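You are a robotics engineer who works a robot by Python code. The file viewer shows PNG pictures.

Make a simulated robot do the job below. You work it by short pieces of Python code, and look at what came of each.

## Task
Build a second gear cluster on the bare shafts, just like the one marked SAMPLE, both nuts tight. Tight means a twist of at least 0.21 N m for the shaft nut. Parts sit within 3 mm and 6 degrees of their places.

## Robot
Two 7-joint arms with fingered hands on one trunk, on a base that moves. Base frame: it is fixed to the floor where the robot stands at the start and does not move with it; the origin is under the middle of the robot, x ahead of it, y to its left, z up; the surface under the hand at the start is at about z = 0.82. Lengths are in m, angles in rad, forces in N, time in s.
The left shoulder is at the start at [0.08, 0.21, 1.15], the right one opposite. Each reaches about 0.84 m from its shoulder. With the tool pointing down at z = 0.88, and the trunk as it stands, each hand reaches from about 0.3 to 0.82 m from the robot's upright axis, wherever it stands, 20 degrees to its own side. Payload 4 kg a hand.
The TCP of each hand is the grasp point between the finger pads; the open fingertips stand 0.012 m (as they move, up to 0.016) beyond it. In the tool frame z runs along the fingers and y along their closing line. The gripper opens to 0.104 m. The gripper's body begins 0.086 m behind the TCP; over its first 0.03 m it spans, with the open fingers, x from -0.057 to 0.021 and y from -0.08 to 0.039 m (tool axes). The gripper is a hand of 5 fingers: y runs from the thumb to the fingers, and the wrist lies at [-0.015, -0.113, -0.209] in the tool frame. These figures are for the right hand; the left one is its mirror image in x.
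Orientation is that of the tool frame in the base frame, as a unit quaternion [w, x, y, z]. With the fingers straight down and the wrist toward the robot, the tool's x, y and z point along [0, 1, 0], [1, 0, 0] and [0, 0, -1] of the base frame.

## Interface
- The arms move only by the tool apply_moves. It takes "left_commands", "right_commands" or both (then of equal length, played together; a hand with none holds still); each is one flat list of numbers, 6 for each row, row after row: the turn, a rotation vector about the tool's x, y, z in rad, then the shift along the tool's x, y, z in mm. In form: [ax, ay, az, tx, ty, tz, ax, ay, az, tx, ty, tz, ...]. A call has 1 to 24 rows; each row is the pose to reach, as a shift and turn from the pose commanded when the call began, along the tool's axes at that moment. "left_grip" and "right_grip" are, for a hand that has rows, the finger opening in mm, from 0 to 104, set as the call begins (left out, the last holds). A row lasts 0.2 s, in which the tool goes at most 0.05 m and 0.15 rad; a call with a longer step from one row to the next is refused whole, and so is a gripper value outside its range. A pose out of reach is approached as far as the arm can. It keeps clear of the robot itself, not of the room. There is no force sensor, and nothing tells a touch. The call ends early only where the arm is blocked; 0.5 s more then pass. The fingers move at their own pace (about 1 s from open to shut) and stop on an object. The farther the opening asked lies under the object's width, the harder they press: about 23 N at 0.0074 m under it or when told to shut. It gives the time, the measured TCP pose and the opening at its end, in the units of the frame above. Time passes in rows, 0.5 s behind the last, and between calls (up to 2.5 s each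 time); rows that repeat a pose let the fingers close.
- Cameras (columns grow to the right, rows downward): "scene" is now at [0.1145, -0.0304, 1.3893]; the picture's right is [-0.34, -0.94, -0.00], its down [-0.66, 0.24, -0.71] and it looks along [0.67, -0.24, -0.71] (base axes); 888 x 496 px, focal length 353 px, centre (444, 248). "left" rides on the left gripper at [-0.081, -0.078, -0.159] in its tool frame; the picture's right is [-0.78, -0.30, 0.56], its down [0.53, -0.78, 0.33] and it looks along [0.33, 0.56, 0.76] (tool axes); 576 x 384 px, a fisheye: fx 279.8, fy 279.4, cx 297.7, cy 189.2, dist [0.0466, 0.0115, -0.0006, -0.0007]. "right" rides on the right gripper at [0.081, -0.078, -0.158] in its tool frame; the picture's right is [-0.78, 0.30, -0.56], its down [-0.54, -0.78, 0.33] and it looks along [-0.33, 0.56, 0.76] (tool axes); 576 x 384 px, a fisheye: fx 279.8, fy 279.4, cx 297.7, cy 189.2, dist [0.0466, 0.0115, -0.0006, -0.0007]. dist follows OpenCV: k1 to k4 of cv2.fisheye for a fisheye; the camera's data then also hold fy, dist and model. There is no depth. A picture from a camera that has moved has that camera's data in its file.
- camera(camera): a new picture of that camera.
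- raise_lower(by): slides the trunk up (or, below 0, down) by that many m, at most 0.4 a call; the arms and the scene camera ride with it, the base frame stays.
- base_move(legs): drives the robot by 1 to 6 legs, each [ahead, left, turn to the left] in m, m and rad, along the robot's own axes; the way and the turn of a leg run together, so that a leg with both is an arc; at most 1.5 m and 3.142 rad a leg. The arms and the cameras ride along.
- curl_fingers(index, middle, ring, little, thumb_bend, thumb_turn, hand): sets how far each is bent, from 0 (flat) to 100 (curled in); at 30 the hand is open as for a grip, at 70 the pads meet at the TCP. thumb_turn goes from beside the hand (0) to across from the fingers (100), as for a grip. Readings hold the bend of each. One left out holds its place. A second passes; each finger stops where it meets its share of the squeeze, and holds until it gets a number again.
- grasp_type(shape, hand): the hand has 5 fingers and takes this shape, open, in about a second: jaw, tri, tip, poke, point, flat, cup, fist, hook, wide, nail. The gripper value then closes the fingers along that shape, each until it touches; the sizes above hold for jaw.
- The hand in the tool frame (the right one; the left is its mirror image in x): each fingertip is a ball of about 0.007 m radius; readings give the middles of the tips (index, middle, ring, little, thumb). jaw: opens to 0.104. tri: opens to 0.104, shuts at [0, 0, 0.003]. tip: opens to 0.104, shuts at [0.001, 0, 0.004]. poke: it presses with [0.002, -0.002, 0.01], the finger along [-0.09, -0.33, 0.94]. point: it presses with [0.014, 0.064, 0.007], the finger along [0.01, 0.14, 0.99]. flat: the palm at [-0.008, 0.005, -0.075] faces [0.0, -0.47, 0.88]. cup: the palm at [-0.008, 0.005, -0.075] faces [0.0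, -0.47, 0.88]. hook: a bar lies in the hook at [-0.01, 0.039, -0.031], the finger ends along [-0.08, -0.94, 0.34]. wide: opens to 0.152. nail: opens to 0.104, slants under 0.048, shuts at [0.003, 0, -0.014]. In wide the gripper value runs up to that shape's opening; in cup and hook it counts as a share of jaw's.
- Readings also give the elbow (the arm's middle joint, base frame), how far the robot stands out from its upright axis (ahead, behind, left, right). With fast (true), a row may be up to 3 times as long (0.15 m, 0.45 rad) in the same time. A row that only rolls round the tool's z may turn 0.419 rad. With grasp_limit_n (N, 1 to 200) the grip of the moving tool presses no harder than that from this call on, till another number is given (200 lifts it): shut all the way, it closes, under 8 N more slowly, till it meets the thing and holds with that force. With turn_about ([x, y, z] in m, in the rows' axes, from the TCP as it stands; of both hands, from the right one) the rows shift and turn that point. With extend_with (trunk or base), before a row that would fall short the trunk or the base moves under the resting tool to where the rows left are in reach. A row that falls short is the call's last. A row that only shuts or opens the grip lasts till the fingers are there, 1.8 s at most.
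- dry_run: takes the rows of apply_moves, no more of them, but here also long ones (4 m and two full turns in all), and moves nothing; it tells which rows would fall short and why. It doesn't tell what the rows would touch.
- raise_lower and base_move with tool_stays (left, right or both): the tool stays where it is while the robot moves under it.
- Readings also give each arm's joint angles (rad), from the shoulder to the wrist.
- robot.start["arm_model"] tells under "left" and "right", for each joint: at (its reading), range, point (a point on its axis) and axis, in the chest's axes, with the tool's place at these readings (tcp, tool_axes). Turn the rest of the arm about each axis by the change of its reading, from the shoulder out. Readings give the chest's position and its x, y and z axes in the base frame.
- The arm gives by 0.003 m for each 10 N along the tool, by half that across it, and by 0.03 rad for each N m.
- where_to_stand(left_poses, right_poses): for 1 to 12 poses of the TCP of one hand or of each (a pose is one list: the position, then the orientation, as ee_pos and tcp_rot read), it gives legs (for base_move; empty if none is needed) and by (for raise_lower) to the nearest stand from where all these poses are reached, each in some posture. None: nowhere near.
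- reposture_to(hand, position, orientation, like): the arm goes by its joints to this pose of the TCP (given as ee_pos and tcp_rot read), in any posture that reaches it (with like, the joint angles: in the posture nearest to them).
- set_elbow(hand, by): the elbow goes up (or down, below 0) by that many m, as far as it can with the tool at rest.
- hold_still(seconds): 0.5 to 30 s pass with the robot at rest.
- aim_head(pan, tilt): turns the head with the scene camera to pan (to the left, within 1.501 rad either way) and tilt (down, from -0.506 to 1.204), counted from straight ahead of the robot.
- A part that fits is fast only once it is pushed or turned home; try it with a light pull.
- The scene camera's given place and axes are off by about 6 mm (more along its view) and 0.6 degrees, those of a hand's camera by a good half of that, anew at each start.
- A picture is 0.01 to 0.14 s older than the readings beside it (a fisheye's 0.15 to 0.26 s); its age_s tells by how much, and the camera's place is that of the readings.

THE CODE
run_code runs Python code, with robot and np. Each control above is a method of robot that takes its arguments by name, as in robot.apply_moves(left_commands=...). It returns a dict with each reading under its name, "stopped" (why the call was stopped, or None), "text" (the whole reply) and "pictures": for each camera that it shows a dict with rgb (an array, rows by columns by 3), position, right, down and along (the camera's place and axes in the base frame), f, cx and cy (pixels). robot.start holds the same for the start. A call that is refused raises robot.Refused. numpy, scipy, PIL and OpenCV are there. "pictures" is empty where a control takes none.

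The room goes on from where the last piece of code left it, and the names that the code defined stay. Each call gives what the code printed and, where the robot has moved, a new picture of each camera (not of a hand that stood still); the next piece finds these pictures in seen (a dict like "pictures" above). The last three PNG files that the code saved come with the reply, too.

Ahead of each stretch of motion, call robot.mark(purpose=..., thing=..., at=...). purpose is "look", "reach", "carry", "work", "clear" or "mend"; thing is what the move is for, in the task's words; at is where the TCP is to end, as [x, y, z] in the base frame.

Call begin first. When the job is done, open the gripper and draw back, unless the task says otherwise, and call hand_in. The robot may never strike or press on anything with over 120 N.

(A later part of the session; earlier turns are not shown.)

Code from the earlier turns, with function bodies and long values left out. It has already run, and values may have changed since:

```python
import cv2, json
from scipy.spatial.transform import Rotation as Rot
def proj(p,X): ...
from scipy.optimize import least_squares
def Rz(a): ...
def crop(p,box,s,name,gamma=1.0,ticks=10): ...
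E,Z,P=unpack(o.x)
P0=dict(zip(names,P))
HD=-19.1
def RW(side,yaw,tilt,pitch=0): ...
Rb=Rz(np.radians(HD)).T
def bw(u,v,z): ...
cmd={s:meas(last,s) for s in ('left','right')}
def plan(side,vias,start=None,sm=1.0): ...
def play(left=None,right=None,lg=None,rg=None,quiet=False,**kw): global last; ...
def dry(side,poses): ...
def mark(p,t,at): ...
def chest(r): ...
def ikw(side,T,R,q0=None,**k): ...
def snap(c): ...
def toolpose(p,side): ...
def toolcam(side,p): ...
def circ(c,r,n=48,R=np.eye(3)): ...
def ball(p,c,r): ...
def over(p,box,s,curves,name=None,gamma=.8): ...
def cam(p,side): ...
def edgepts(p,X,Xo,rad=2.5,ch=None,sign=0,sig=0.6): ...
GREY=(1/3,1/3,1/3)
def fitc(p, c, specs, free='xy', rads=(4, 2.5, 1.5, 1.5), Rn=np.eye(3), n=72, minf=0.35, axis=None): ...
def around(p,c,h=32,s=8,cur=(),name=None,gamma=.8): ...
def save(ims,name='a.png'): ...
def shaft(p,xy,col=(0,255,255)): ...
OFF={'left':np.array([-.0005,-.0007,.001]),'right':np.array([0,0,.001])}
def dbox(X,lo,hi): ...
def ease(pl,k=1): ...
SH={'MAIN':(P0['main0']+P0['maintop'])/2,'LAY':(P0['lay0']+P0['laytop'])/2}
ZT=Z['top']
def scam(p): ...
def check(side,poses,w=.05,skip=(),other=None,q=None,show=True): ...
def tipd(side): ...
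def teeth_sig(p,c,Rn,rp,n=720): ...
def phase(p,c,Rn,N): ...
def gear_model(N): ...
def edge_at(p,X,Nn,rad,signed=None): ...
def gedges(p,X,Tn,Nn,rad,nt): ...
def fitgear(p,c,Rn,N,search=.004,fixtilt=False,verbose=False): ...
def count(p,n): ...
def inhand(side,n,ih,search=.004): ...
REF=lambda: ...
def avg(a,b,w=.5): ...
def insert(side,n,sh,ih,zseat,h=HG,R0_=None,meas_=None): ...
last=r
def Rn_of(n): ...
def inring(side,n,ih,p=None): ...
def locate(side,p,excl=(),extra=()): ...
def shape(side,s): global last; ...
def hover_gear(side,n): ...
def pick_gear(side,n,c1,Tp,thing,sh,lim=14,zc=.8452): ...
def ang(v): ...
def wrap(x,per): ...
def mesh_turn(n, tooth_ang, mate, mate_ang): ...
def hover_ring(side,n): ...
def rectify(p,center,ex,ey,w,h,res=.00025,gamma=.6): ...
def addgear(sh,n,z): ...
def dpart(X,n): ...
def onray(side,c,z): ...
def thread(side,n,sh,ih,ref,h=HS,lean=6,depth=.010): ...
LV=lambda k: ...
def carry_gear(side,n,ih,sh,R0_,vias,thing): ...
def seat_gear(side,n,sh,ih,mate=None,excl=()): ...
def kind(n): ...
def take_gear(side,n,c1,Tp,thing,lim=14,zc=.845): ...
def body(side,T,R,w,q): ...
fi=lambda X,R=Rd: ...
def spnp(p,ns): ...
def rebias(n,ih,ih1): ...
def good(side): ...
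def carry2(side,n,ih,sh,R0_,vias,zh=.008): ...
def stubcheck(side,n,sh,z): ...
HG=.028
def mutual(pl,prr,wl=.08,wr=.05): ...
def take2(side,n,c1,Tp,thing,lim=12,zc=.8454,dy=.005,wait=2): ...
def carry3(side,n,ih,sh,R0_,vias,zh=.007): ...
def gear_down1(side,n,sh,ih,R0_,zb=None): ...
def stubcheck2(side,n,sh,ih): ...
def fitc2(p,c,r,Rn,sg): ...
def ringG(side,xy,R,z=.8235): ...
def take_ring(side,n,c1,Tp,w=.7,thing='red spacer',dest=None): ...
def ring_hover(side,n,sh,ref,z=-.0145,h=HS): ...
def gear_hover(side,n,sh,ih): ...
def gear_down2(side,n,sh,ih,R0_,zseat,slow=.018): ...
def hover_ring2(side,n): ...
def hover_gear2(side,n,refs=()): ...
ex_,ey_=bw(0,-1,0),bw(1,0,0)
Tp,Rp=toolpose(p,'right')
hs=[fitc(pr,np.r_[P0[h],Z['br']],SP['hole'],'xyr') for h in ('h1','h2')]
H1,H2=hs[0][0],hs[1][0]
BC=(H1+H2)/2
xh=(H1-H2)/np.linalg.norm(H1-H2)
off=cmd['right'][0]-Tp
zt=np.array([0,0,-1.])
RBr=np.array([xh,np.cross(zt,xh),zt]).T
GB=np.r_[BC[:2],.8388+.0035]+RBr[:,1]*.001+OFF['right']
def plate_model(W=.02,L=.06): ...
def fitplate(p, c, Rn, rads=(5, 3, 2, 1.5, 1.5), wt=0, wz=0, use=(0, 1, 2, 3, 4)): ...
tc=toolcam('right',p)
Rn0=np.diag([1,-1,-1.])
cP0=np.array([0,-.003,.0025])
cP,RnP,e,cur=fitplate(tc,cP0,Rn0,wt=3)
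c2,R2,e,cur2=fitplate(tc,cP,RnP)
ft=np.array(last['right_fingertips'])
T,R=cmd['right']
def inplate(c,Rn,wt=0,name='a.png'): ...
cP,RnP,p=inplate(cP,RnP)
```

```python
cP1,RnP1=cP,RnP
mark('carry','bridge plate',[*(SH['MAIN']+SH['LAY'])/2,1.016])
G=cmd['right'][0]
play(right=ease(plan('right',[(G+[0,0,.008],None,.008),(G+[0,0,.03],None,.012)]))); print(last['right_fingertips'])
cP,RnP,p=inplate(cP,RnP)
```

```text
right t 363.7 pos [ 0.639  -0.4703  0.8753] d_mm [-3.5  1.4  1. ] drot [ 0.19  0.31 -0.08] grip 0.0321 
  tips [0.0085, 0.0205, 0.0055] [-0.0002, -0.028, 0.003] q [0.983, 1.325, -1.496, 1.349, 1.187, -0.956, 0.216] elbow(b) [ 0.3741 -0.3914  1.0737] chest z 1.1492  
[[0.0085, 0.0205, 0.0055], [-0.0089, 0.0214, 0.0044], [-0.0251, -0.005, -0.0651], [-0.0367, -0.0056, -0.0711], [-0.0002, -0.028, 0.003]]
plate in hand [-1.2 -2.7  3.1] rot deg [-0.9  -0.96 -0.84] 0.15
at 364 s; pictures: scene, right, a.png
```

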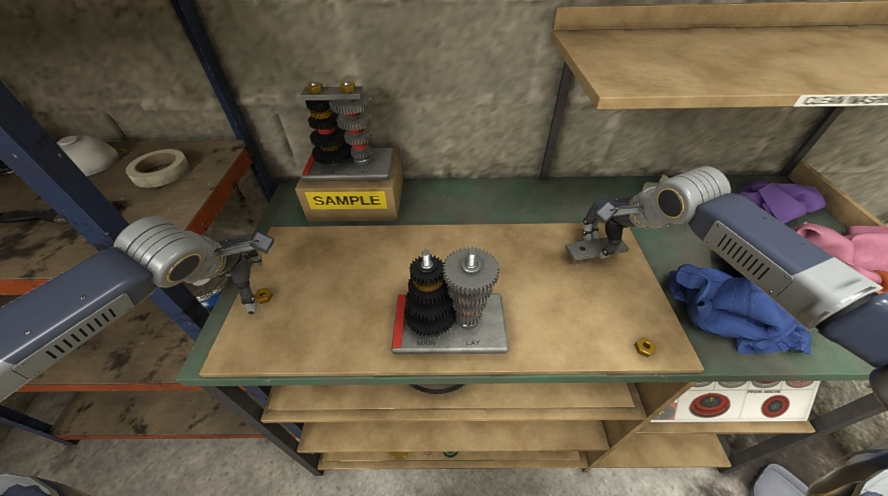

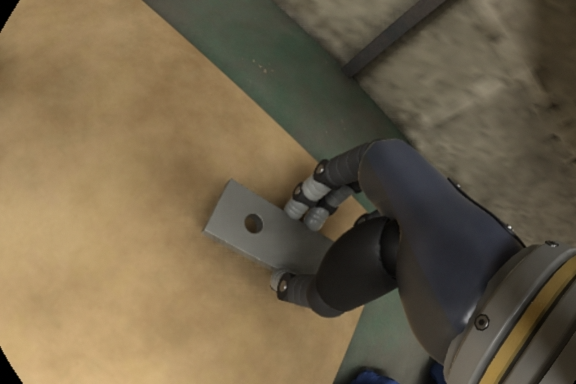

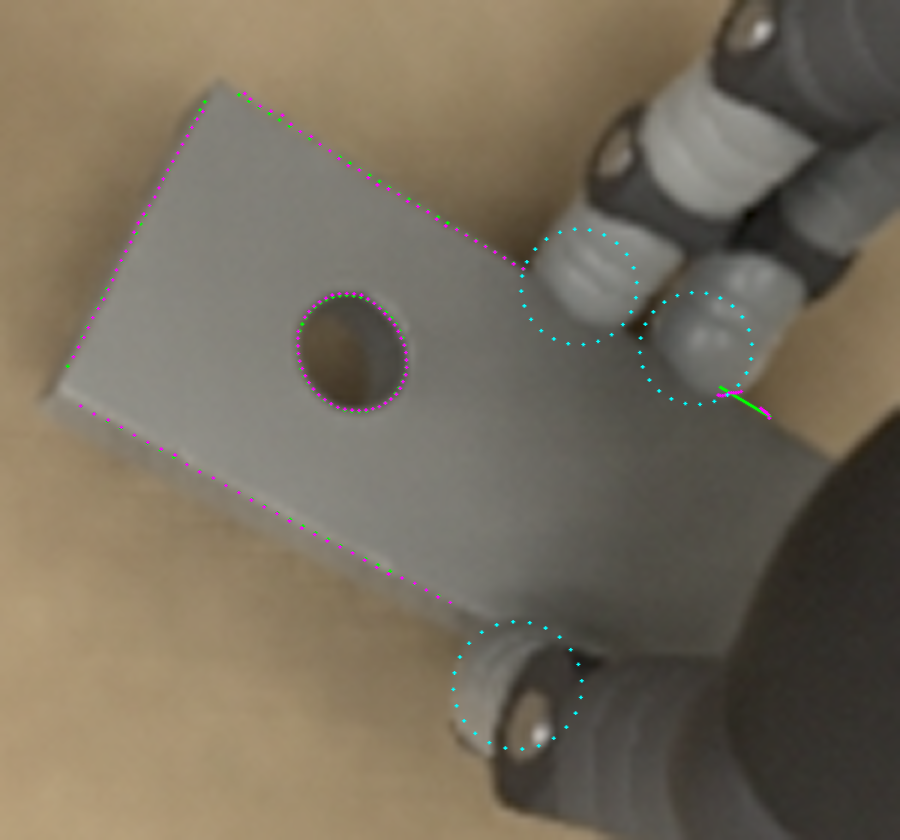

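```python
HP=.0115; MID=(SH['MAIN']+SH['LAY'])/2; xs=np.r_[SH['MAIN']-SH['LAY'],0]; xs/=np.linalg.norm(xs); RW_P=np.array([xs,np.cross([0,0,1],xs),[0,0,1]]).T
def plate_pose(c,Rn,zb,dxy=(0,0),dyaw=0):
    R=Rz(dyaw)@RW_P@Rn.T; return np.r_[MID+dxy,zb+HP]-R@c+OFF['right'],R
RnU=Rot.from_rotvec(np.radians([-.3,-.25,-.95])).as_matrix()@np.diag([1,-1,-1.]); cU=np.array([-.0012,-.0027,.003])
OFF['right']=np.array([.0015,-.003,.0006])
H,Rh=plate_pose(cU,RnU,ZT+.006); G,Rg=cmd['right']
pl=plan('right',[(bw(.69,-.15,1.0),Rg,.036),(np.r_[(H+bw(.03,-.13,0))[:2],H[2]+.018],Rh,.034),(H+bw(.003,-.02,.018),Rh,.034),(H+[0,0,.011],Rh,.02),(H,Rh,.008)],sm=1.5)
check('right',pl,.036); print(np.round(np.array([Rb@t for t,_ in pl]),3)); dry('right',pl+[plate_pose(cU,RnU,1.0)])
```

```text
16 rows; ik err 0.0000 margin 0.32; 
[[ 0.756 -0.229  0.884]
 [ 0.743 -0.213  0.907]
 [ 0.728 -0.196  0.933]
 [ 0.713 -0.178  0.959]
 [ 0.698 -0.16   0.985]
 [ 0.683 -0.139  1.007]
 [ 0.669 -0.116  1.025]
 [ 0.654 -0.092  1.043]
 [ 0.64  -0.068  1.059]
 [ 0.629 -0.039  1.066]
 [ 0.621 -0.007  1.066]
 [ 0.613  0.025  1.066]
 [ 0.607  0.052  1.064]
 [ 0.605  0.066  1.058]
 [ 0.605  0.069  1.051]
 [ 0.605  0.069  1.048]]
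17 rows: every row is in reach
right fingertips at the last pose, as now bent (base frame): [[0.615, -0.13, 1.01], [0.609, -0.147, 1.011], [0.579, -0.154, 1.08], [0.574, -0.165, 1.086], [0.565, -0.122, 1.012]]
at 364 s; pictures: scene
```

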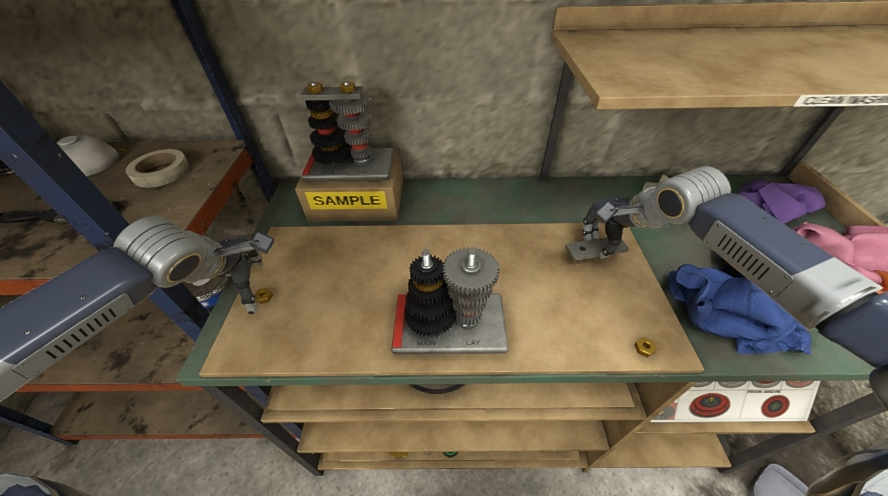

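```python
play(right=ease(pl,2)); print(last['right_fingertips'])
cP,RnP,p=inplate(cP,RnP,name='b.png')
pr=cam(p,'right'); Tp,Rp=toolpose(p,'right'); print('off',cmd['right'][0]-Tp)
over(pr,(170,165,345,305),6,shaft(pr,SH['MAIN'])[:2]+shaft(pr,SH['LAY'])[:2],'a.png',gamma=.6)
s=scam(snap('scene')); over(s,(390,215,520,305),8,shaft(s,SH['MAIN'])[:1]+shaft(s,SH['LAY'])[:1],'c.png',gamma=.6);
```

```text
right t 368.2 pos [ 0.5933 -0.1318  1.0489] d_mm [-0.6  1.2  0.9] drot [-0.05 -0.    0.25] grip 0.0312 
  tips [0.0085, 0.0205, 0.0055] [-0.0002, -0.028, 0.003] q [0.302, 1.845, -1.363, 1.801, 1.239, -1.665, 1.485] elbow(b) [ 0.4993 -0.2471  1.2284] chest z 1.1496  
[[0.0085, 0.0205, 0.0055], [-0.0089, 0.0214, 0.0044], [-0.0244, -0.0039, -0.0647], [-0.0367, -0.0056, -0.0711], [-0.0002, -0.028, 0.003]]
plate in hand [ 1.6 -6.7 -1.8] rot deg [-5.54  1.39 -0.65] 0.09
off [ 0.0009 -0.0016 -0.0001]
at 368 s; pictures: scene, right, b.png, a.png, c.png
```

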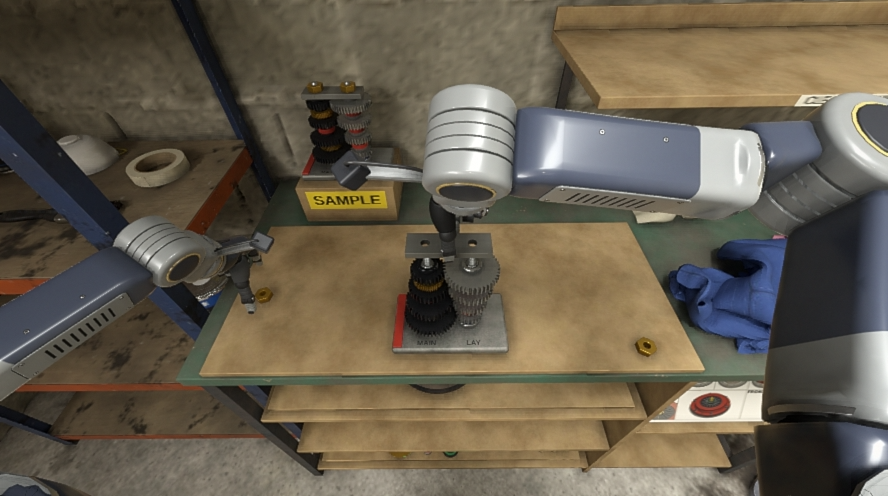

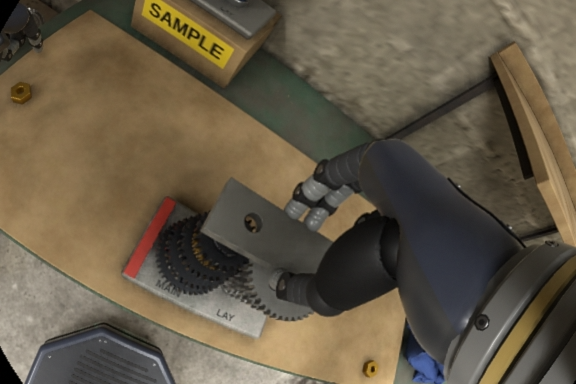

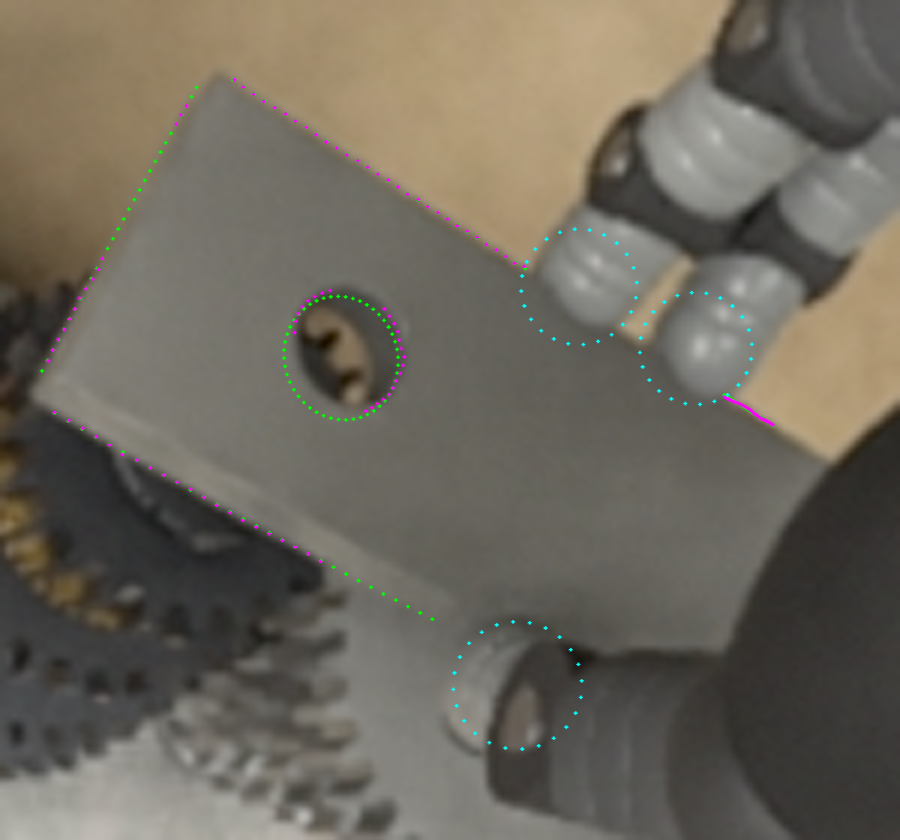

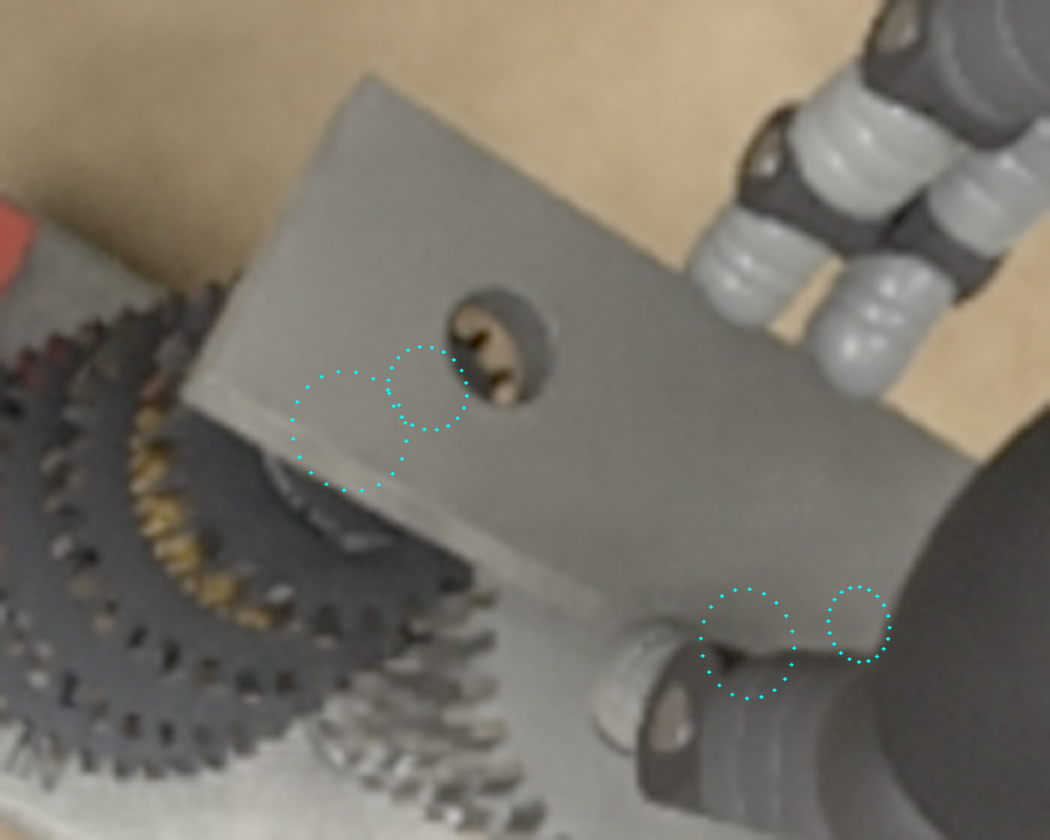

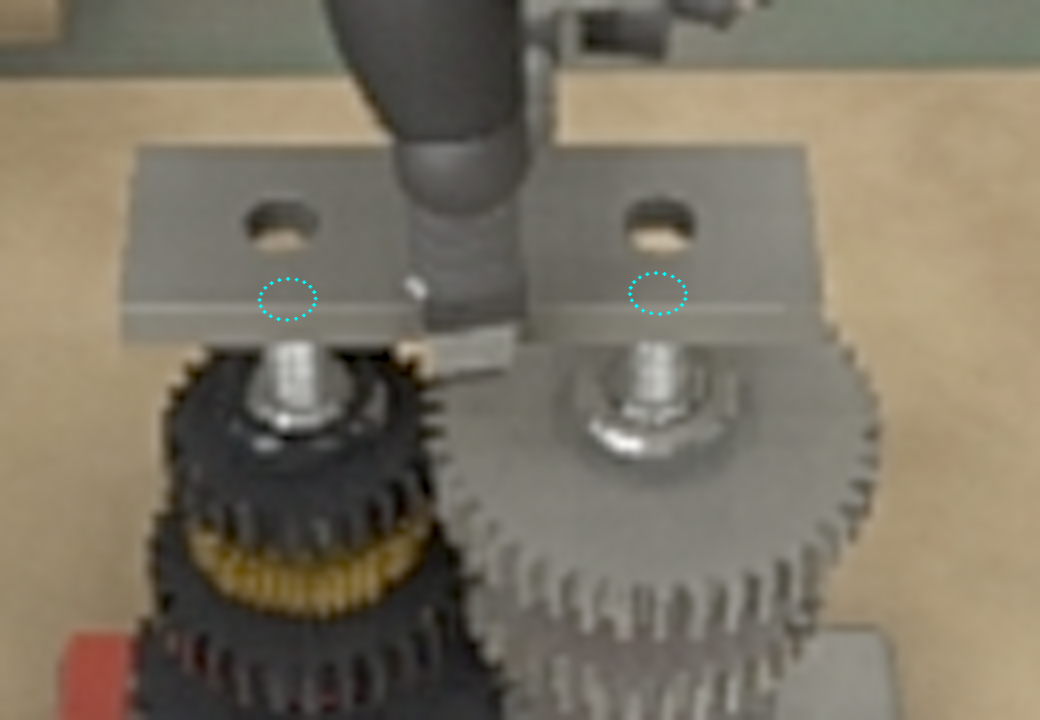

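```python
s_now=s; p_now=p
# scene: holes
zp=1.0455
hS=[fitc(s,np.r_[SH[k],zp],[(.0065,0,'far',GREY,1)],'xy',rads=(3,2,1.5,1.5)) for k in ('MAIN','LAY')]
def fitplate2(p,c,Rn,segs,rads,free,holes=(.033,-.033),hp='far'):
    t=np.linspace(0,1,24)[:,None]; c=np.array(c,float)
    items=[(np.array(a)*(1-t)+np.array(b)*t,np.tile(n,(24,1)),ch,sg) for a,b,n,ch,sg in segs]
    th=np.linspace(0,2*np.pi,40,endpoint=False); cc=np.c_[np.cos(th),np.sin(th),0*th]
    for rad in rads:
        ob=[]
        for P,N,ch,sg in items:
            X=c+P@Rn.T; e,nn,w=edgepts(p,X,X+N@Rn.T*.001,rad,ch,sg); m=w>max(1.,.4*np.percentile(w,75)); m[[0,-1]]=False; ob.append((P[m],e[m],nn[m]))
        for hx in holes:
            P=cc*.0065+[hx,0,0]; X=c+P@Rn.T; e,nn,w=edgepts(p,X,X+cc@Rn.T*.001,rad,GREY,1); m=((cc@Rn.T)*(p['position']-X)).sum(1)<0; m&=w>max(1.,.4*np.percentile(w[m],75)); ob.append((P[m],e[m],nn[m]))
        P,e,nn=[np.vstack([o[i] for o in ob]) for i in range(3)]
        un=lambda x:(c+(x*free)[:3],Rn@Rot.from_rotvec((x*free)[3:]*20).as_matrix())
        def g(x):
            c2,R2=un(x); return np.r_[((proj(p,c2+P@R2.T)-e)*nn).sum(1),x*20]
        o=least_squares(g,np.zeros(6),x_scale=1e-3,loss='cauchy',f_scale=.3); c,Rn=un(o.x)
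    return c,Rn,float(np.median(np.abs(o.fun[:len(P)]))),[(p,c+P@Rn.T),(None,e,(255,0,255))]
YB=(1,0,-1)
# plate frame: x toward MAIN, y = z cross x (toward the robot)
segS=[((.057,-.02,0),(.018,-.02,0),(0,-1,0),YB,1),((-.018,-.02,0),(-.057,-.02,0),(0,-1,0),YB,1),((.06,-.018,0),(.06,.018,0),(1,0,0),YB,1),((-.06,-.018,0),(-.06,.018,0),(-1,0,0),YB,1)]
cS,RS,e,curS=fitplate2(s,np.r_[MID,zp],RW_P,segS,(3,2,1.5,1.5),np.array([1,1,0,0,0,1.])); print('scene',Rb@(cS-np.r_[MID,ZT]),np.degrees(ang(RS[:,0])-ang(xs)),e)
tc=toolcam('right',p)
segH=[((.057,-.02,0),(.018,-.02,0),(0,-1,0),YB,1),((-.016,-.02,0),(-.024,-.02,0),(0,-1,0),YB,1),((.057,.02,-HP),(.03,.02,-HP),(0,1,0),GREY,-1),((.06,-.017,-HP),(.06,.018,-HP),(1,0,0),None,0)]
cH,RH,e,curH=fitplate2(tc,cU,RnU,segH,(2,1.5,1.5),np.array([1,1,0,0,0,1.]),holes=(.033,)); print('hand',cH-cU,np.degrees(Rot.from_matrix(RH@RnU.T).as_rotvec()),e)
X=Tp+Rp@cH; print('by hand pose',Rb@(X-np.r_[MID,ZT]),np.degrees(ang(Rp@RH[:,0])-ang(xs)))
cK_,_,q,cu=fitgear(pr,[*SH['MAIN'],LV(3)+HG],np.eye(3),31,search=0,fixtilt=True)
over(s,(390,215,520,305),8,curS+[(s,circ([*SH[k],1.002],.008,20),(0,255,255)) for k in SH],'c.png',gamma=.6); over(tc,(195,165,345,305),6,curH,'a.png',gamma=.6);
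```

```text
scene [-0.0004  0.0003  0.0185] -0.9997680483124604 0.10979934433614302
hand [ 0.0005 -0.0003  0.    ] [-0.0053  0.0065  1.2261] 0.16239209885575204
by hand pose [ 0.0008 -0.0006  0.0182] -0.8218221410213451
at 368 s; pictures: c.png, a.png
```

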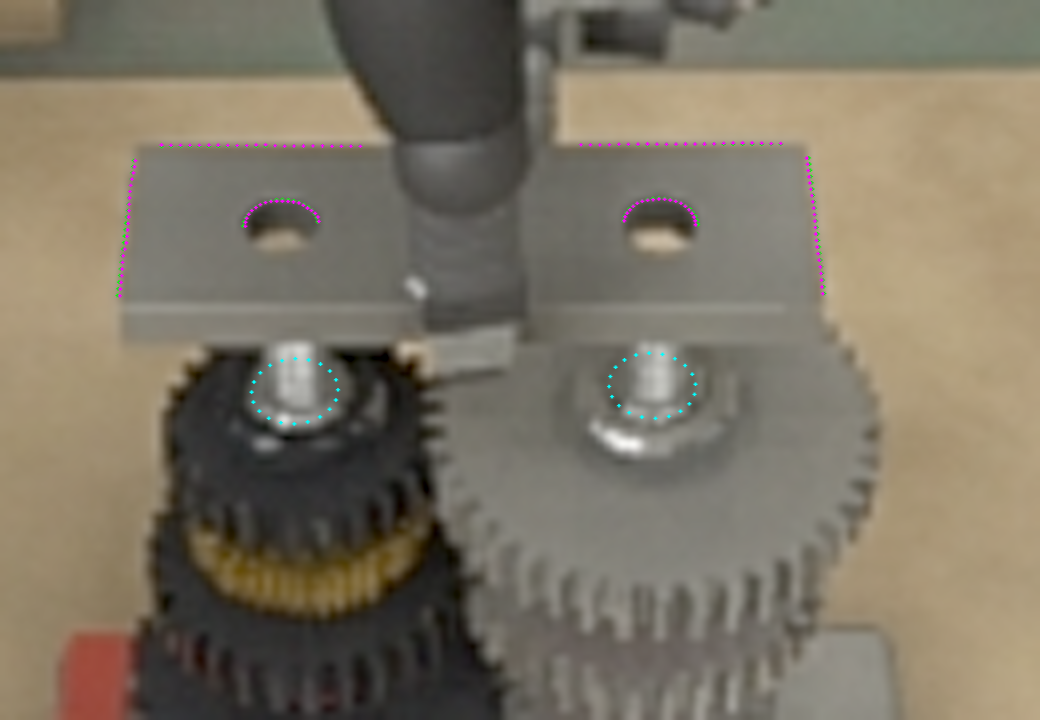

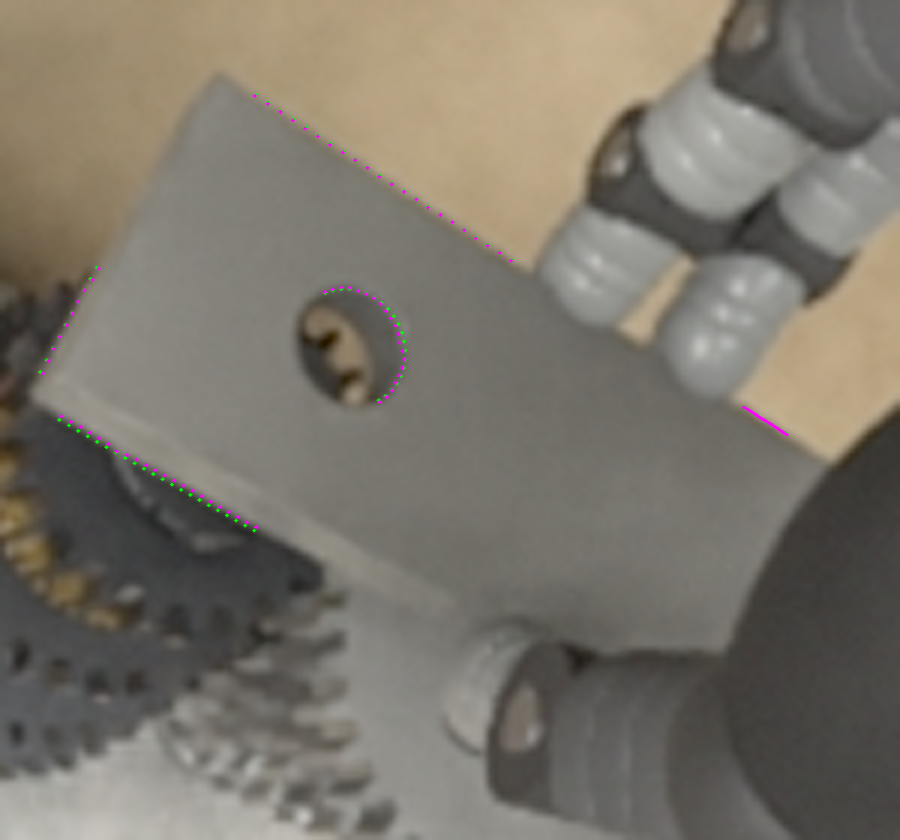

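```python
T,R=cmd['right']; piv=T+R@cH; R2=Rz(np.radians(.9))@R; T2=piv-R2@cH+bw(-.0002,.0001,0)
zb_now=ZT+.0183-HP; print(zb_now)
r=play(right=ease(plan('right',[(T2+[0,0,ZT+.003-zb_now],R2,.004),(T2+[0,0,ZT-.006-zb_now],R2,.003)]),1)); print(last['right_fingertips'])
p=snap('right'); tc=toolcam('right',p); s=scam(snap('scene'))
over(tc,(195,165,345,305),6,[(tc,curH[0][1])],'a.png',gamma=.6); crop(s,(390,215,520,305),8,'c.png',gamma=.6);
```

```text
1.0337564528926866
right t 369.5 pos [ 0.5918 -0.1316  1.0361] d_mm [-1.9  1.2  0.9] drot [-0.15 -0.07 -0.24] grip 0.0312 
  tips [0.0087, 0.0221, 0.0037] [-0.0002, -0.028, 0.003] q [0.304, 1.817, -1.389, 1.819, 1.21, -1.648, 1.496] elbow(b) [ 0.5006 -0.2445  1.219 ] chest z 1.1496  
[[0.0087, 0.0221, 0.0037], [-0.0089, 0.0214, 0.0044], [-0.0244, -0.0039, -0.0647], [-0.0367, -0.0056, -0.0711], [-0.0002, -0.028, 0.003]]
at 370 s; pictures: scene, right, a.png, c.png
```

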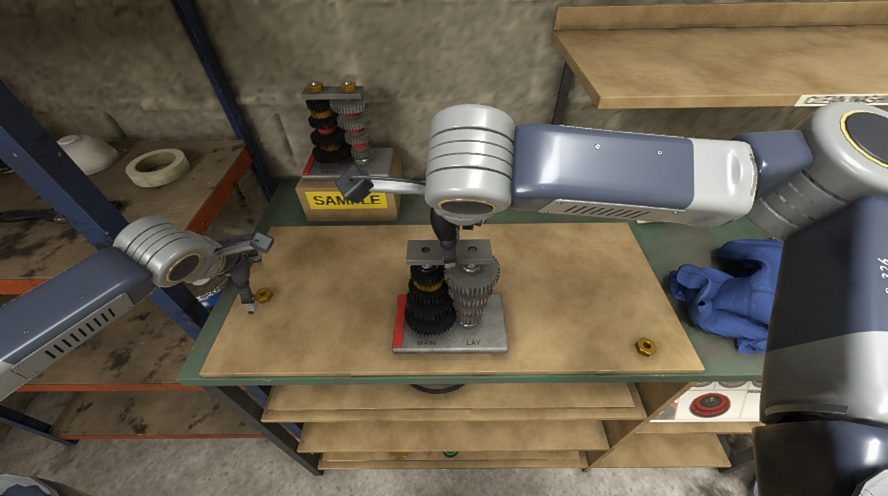

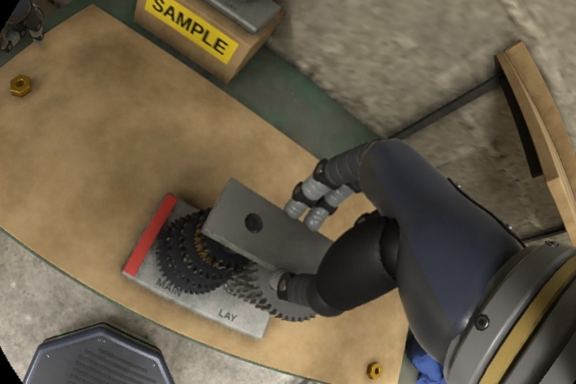

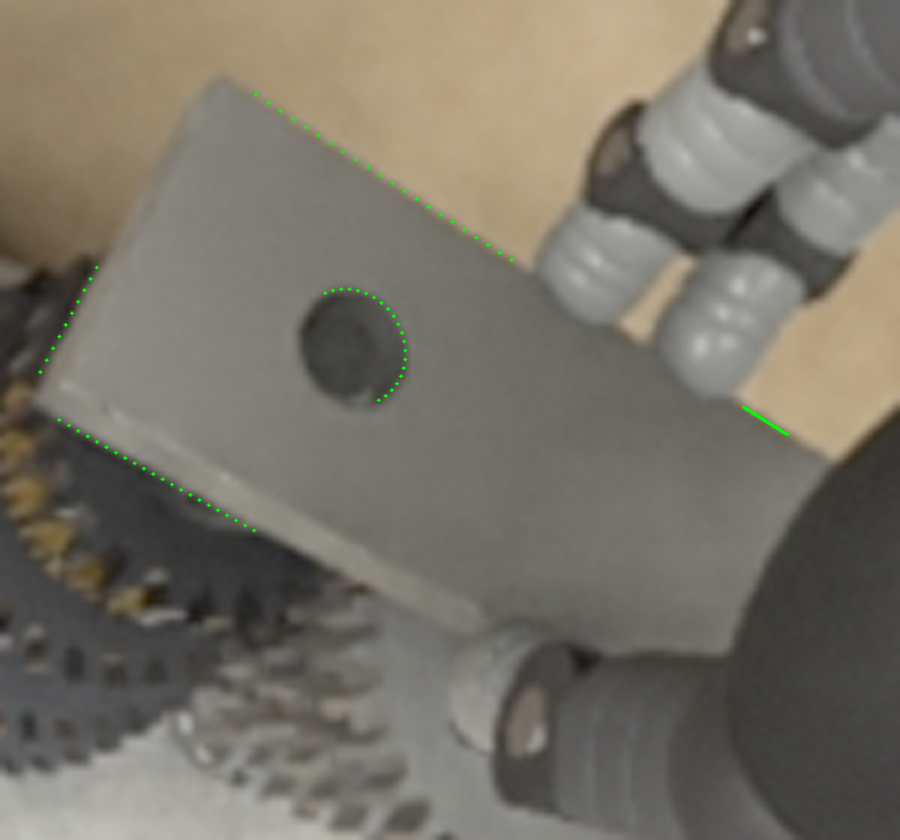

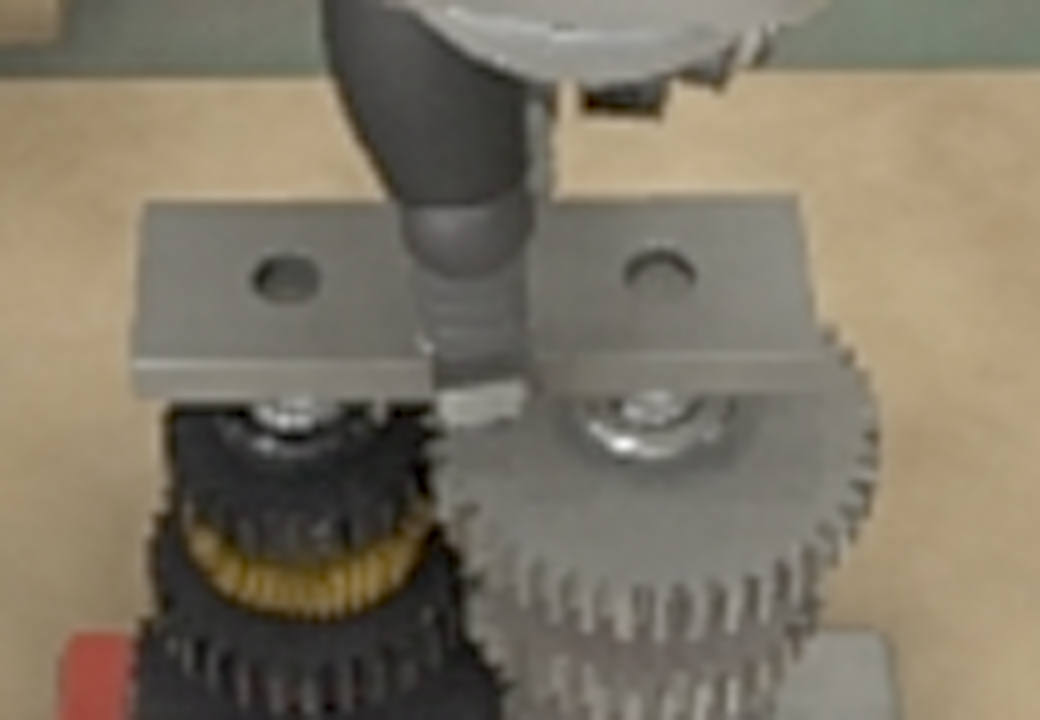

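```python
T,R=cmd['right']
r=play(right=ease(plan('right',[(T+[.0004,0,-.012],R,.007),(T+[.0004,0,-.0195],R,.004)]),1)); print(last['right_fingertips'])
p=snap('right'); tc=toolcam('right',p); s=scam(snap('scene'))
over(tc,(195,165,345,305),6,[(tc,curH[0][1])],'a.png',gamma=.6); crop(s,(390,215,520,305),8,'c.png',gamma=.6);
```

```text
right t 370.8 pos [ 0.5929 -0.1312  1.0159] d_mm [-1.2  1.6  0.2] drot [-0.15 -0.07 -0.24] grip 0.0316 
  tips [0.0095, 0.0214, 0.0042] [-0.0002, -0.028, 0.003] q [0.302, 1.778, -1.429, 1.836, 1.164, -1.625, 1.517] elbow(b) [ 0.5048 -0.2472  1.2073] chest z 1.1496  
[[0.0095, 0.0214, 0.0042], [-0.0089, 0.0214, 0.0044], [-0.0244, -0.0039, -0.0647], [-0.0367, -0.0056, -0.0711], [-0.0002, -0.028, 0.003]]
at 371 s; pictures: scene, right, a.png, c.png
```

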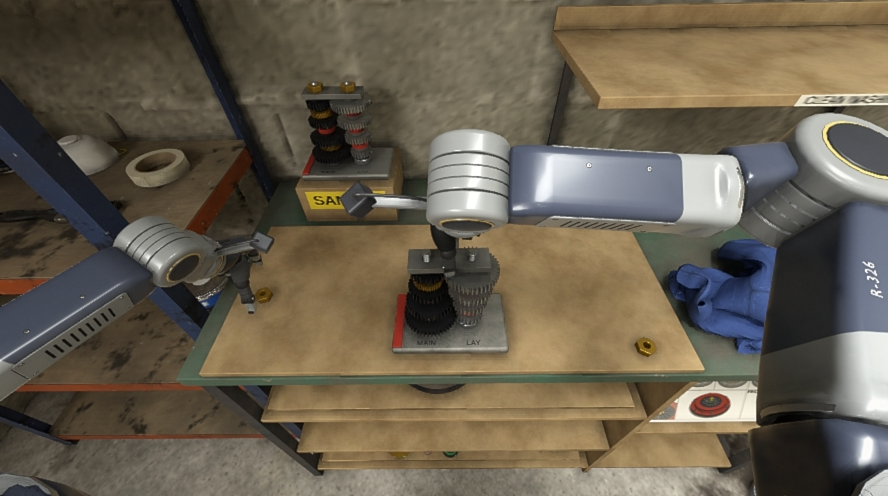

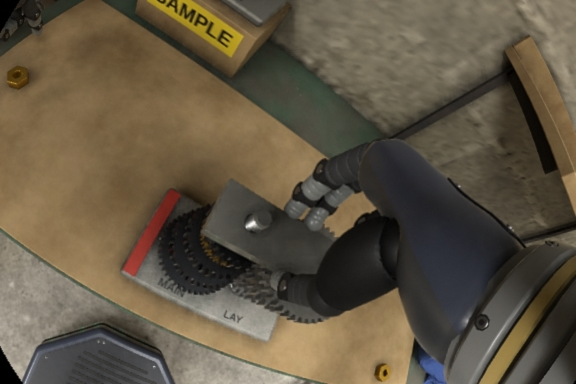

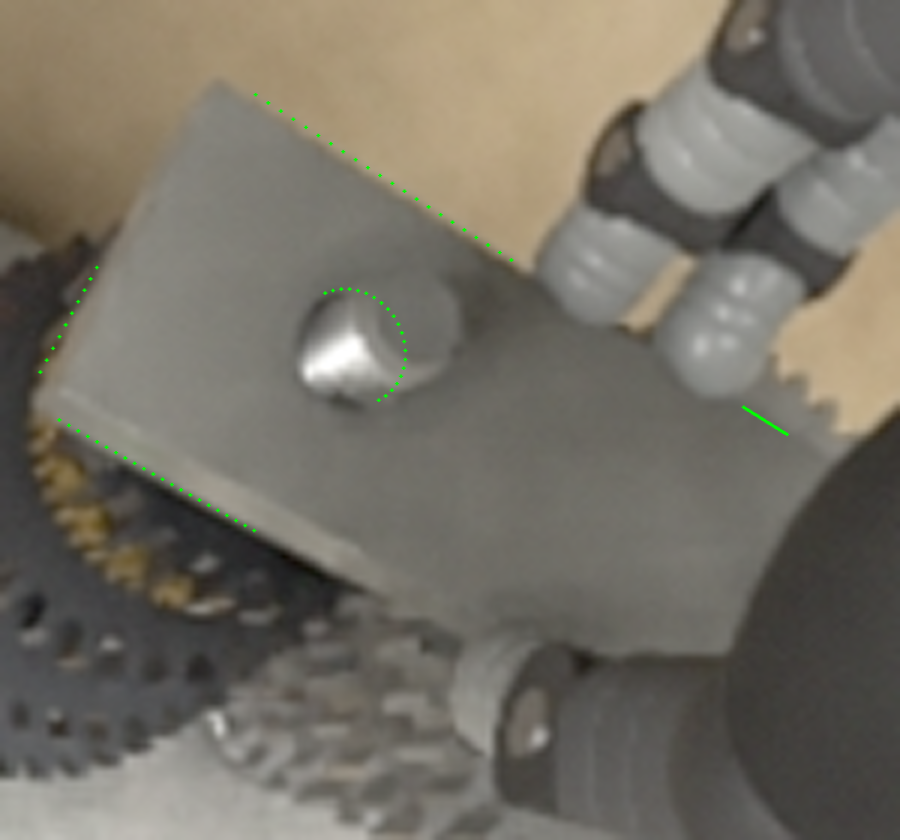

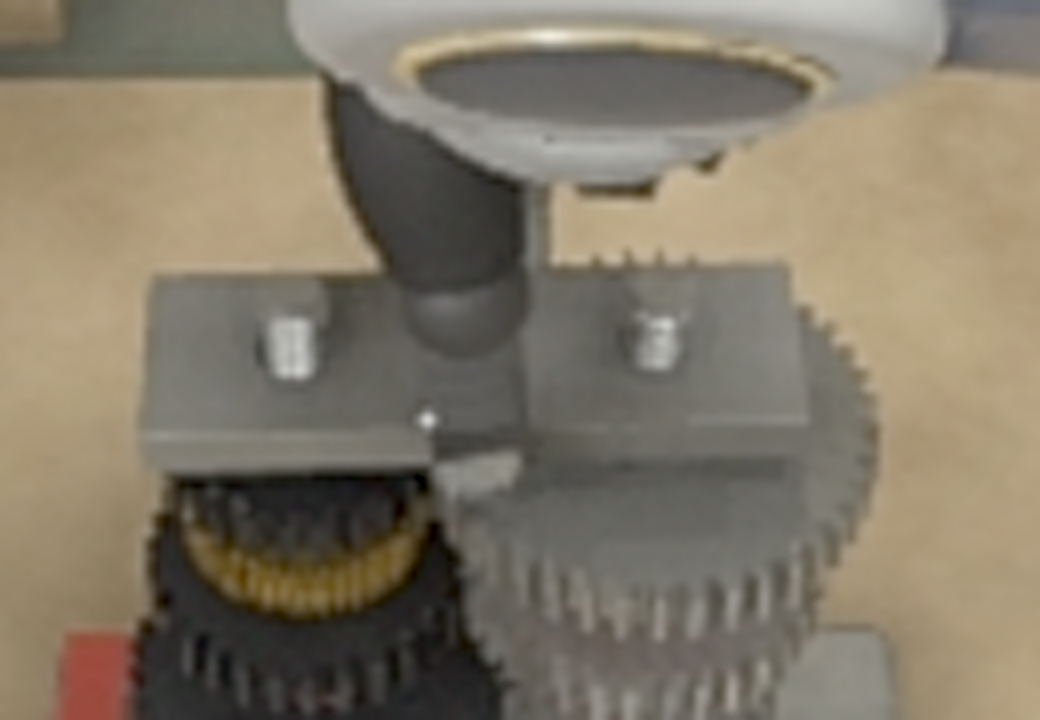

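```python
c_ch,Rc_ch=chest(last); print(Rb@c_ch)
def yawrange(side,sh,dz,y0,z=1.03,du=0,mm=.12):
    out=[]
    for sg in (1,-1):
        q=np.array(last[side+'_joint angles']); y=y0; tab=[]
        T=np.r_[SH[sh],z-dz]-bw(du,0,0)
        q,e,m,p_=ikw(side,T,RW(side,y,0,0),q,it=60,cen=.05)
        while abs(y-y0)<260:
            y+=5*sg; q2,e,m,p_=ikw(side,T,RW(side,y,0,0),q,it=14,cen=.08)
            if e>.001 or m<mm or np.abs(q2-q).max()>.35: break
            q=q2
        out.append((y-5*sg,np.round(q,2)))
    return out
for dz in (0,.1,.2,.3):
    for side,sh,y0 in (('left','MAIN',-30),('right','LAY',30)):
        o=yawrange(side,sh,dz,y0); print(dz,side,o[0][0],o[1][0],'span',o[0][0]-o[1][0],o[0][1],o[1][1])
print([ (k,v) for k,v in last.items() if 'allow' in k])
```

```text
[0.1514 0.0694 1.1496]
0 left 25 -140 span 165 [ 0.24  1.84 -1.45  1.77  1.25 -1.87  1.88] [ 0.27  1.57 -1.21  1.1   2.07 -1.87 -1.43]
0 right 140 -25 span 165 [ 0.29  1.56 -1.2   1.11  2.08 -1.87 -1.43] [ 0.25  1.84 -1.45  1.78  1.25 -1.87  1.88]
0.1 left 30 -160 span 190 [ 0.19  1.55 -1.59  1.78  0.97 -1.87  2.03] [ 0.19  1.47 -1.43  1.    2.02 -1.87 -1.87]
0.1 right 160 -30 span 190 [ 0.2   1.47 -1.43  1.01  2.02 -1.87 -1.87] [ 0.2   1.57 -1.6   1.79  0.99 -1.86  2.04]
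0.2 left 25 -185 span 210 [ 0.26  1.06 -1.57  1.75  0.44 -1.84  1.79] [ 0.02  1.37 -1.62  0.81  1.89 -1.88 -2.39]
0.2 right 185 -30 span 215 [ 0.03  1.37 -1.63  0.82  1.9  -1.87 -2.39] [ 0.23  1.15 -1.63  1.72  0.55 -1.84  1.94]
0.3 left 50 -210 span 260 [ 0.01  0.64 -1.2   1.38 -0.02 -1.88  1.9 ] [-0.19  1.22 -1.72  0.57  1.66 -1.82 -2.88]
0.3 right 60 -50 span 110 [ 0.47  1.47 -2.29  1.58  1.05 -0.23  0.5 ] [ 0.08  0.75 -1.39  1.39  0.17 -1.87  2.02]
[("right joints allow a turn about the tool's z of", [1.396, -3.316])]
at 371 s; pictures: none, as the robot has not moved
```

```python
p=snap('left'); pr=cam(p,'left'); TpN,RpN=toolpose(p,'left'); print('off',cmd['left'][0]-TpN)
cN=np.r_[P0['nutL'],Z['nut']]
a=rectify(pr,cN,ex_,ey_,.06,.06,res=.0001); cv2.drawMarker(a,(300,300),(0,255,0),cv2.MARKER_CROSS,14,1); cv2.circle(a,(300,300),140,(0,255,0),1)
save([a,around(pr,cN,30,10,gamma=.6)])
```

```text
off [ 0.0012 -0.0012  0.0006]
at 371 s; pictures: a.png
```

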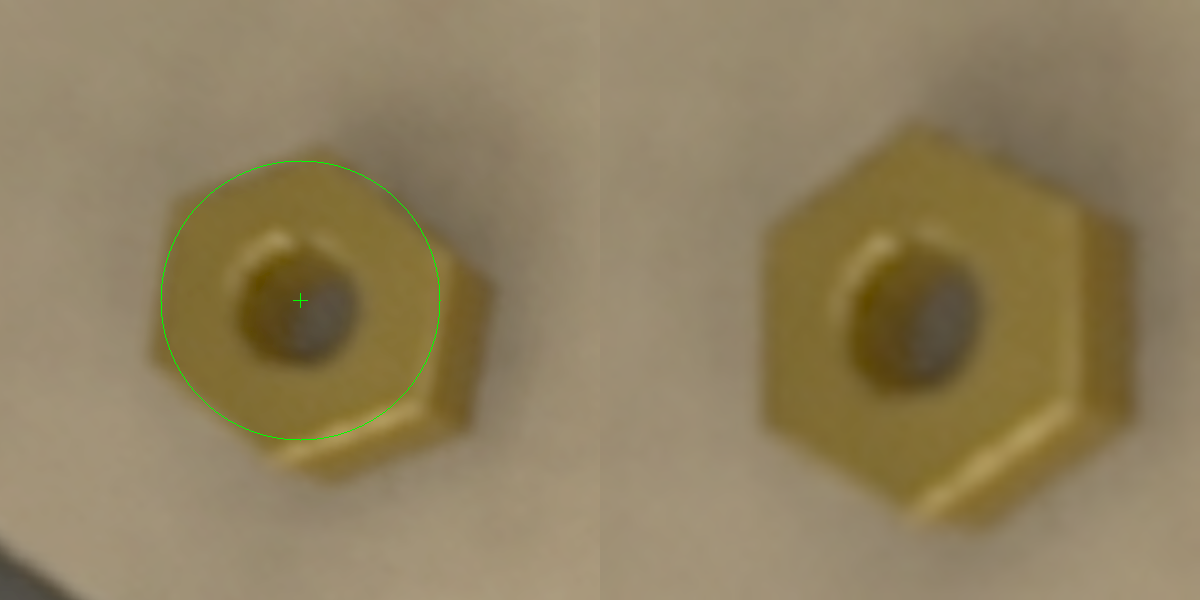

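```python
HN_=.013; AF=.014
def chroma(p):
    f=cv2.GaussianBlur(p['rgb'].astype(np.float32),(0,0),.4); c=((f[...,0]+f[...,1])/2-f[...,2])/(f.sum(2)+30)*500
    q=dict(p); q['rgb']=np.repeat(c[...,None],3,2); return q
def hexpts(c,Rn,cp,af=None,h=None):
    af=AF if af is None else af; h=HN_ if h is None else h; P=[];N=[];t=np.linspace(-.0058,.0058,12)[:,None]
    for k in range(6):
        n=np.array([np.cos(k*np.pi/3),np.sin(k*np.pi/3),0]); tg=np.cross([0,0,1],n); near=(Rn@n)@(cp-(c+Rn@n*af))>0
        P.append(n*af+t*tg+[0,0,-h+.0006 if near else -.0006]); N.append(np.tile(n,(12,1)))
    return P,N
def fitnut(p,c,Rn,free=(1,1,0,0,0,1),rads=(4,2.5,1.5,1.5),mask=None,af=None,h=None,wt=0):
    q=chroma(p); c=np.array(c,float); free=np.array(free,float); Rn0=Rn.copy()
    for rad in rads:
        ob=[]; Ps,Ns=hexpts(c,Rn,p['position'],af,h)
        for P,N in zip(Ps,Ns):
            X=c+P@Rn.T; e,nn,w=edgepts(q,X,X+N@Rn.T*.001,rad,(1,0,0),-1); m=w>2; m[[0,-1]]=False
            if mask is not None: m&=mask(e)
            ob.append((P[m],e[m],nn[m]))
        P,e,nn=[np.vstack([o[i] for o in ob]) for i in range(3)]
        un=lambda x:(c+(x*free)[:3],Rn@Rot.from_rotvec((x*free)[3:]*60).as_matrix())
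        def g(x):
            c2,R2=un(x); return np.r_[((proj(p,c2+P@R2.T)-e)*nn).sum(1),x*20,wt*np.degrees(R2[:,2]-Rn0[:,2])]
        o=least_squares(g,np.zeros(6),x_scale=1e-3,loss='cauchy',f_scale=.3*rad/1.5); c,Rn=un(o.x)
    Ps,Ns=hexpts(c,Rn,p['position'],af,h)
    return c,Rn,(round(float(np.median(np.abs(o.fun[:len(P)]))),2),len(P)),[(p,c+np.vstack(Ps)@Rn.T),(p,circ(c,.006,20,Rn)),(None,e,(255,0,255))]
R00=Rz(np.radians(22+HD))
for af,h in ((.014,.013),(.014,.012),(.0135,.013),(.0145,.013)):
    cN1,RnN,e,cur=fitnut(pr,cN,R00,af=af,h=h); print(af,h,cN1-cN,np.degrees(ang(RnN[:,0]))-HD,e)
cN1,RnN,e,cur=fitnut(pr,cN,R00); c3,R3,e3,cur3=fitnut(pr,cN1,RnN,free=(1,1,1,1,1,1)); print(c3-cN1,np.degrees(R3[:,2]),e3)
q=chroma(pr); q['rgb']=q['rgb'].clip(0,255).astype(np.uint8)
save([around(pr,cN,30,10,cur,gamma=.6),around(q,cN,30,10,gamma=.6)])
```

```text
0.014 0.013 [0.0002 0.0005 0.    ] 22.86826454778417 (0.24, 60)
0.014 0.012 [-0.      0.0004  0.    ] 20.40018841389177 (0.2, 60)
0.0135 0.013 [0.0001 0.0007 0.    ] 20.139731287503906 (0.17, 60)
0.0145 0.013 [0.0001 0.0007 0.    ] 29.56690727584043 (0.47, 49)
[ 0.0014  0.0016 -0.0043] [-3.1411 -0.7722 57.2044] (0.09, 60)
at 371 s; pictures: a.png
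```

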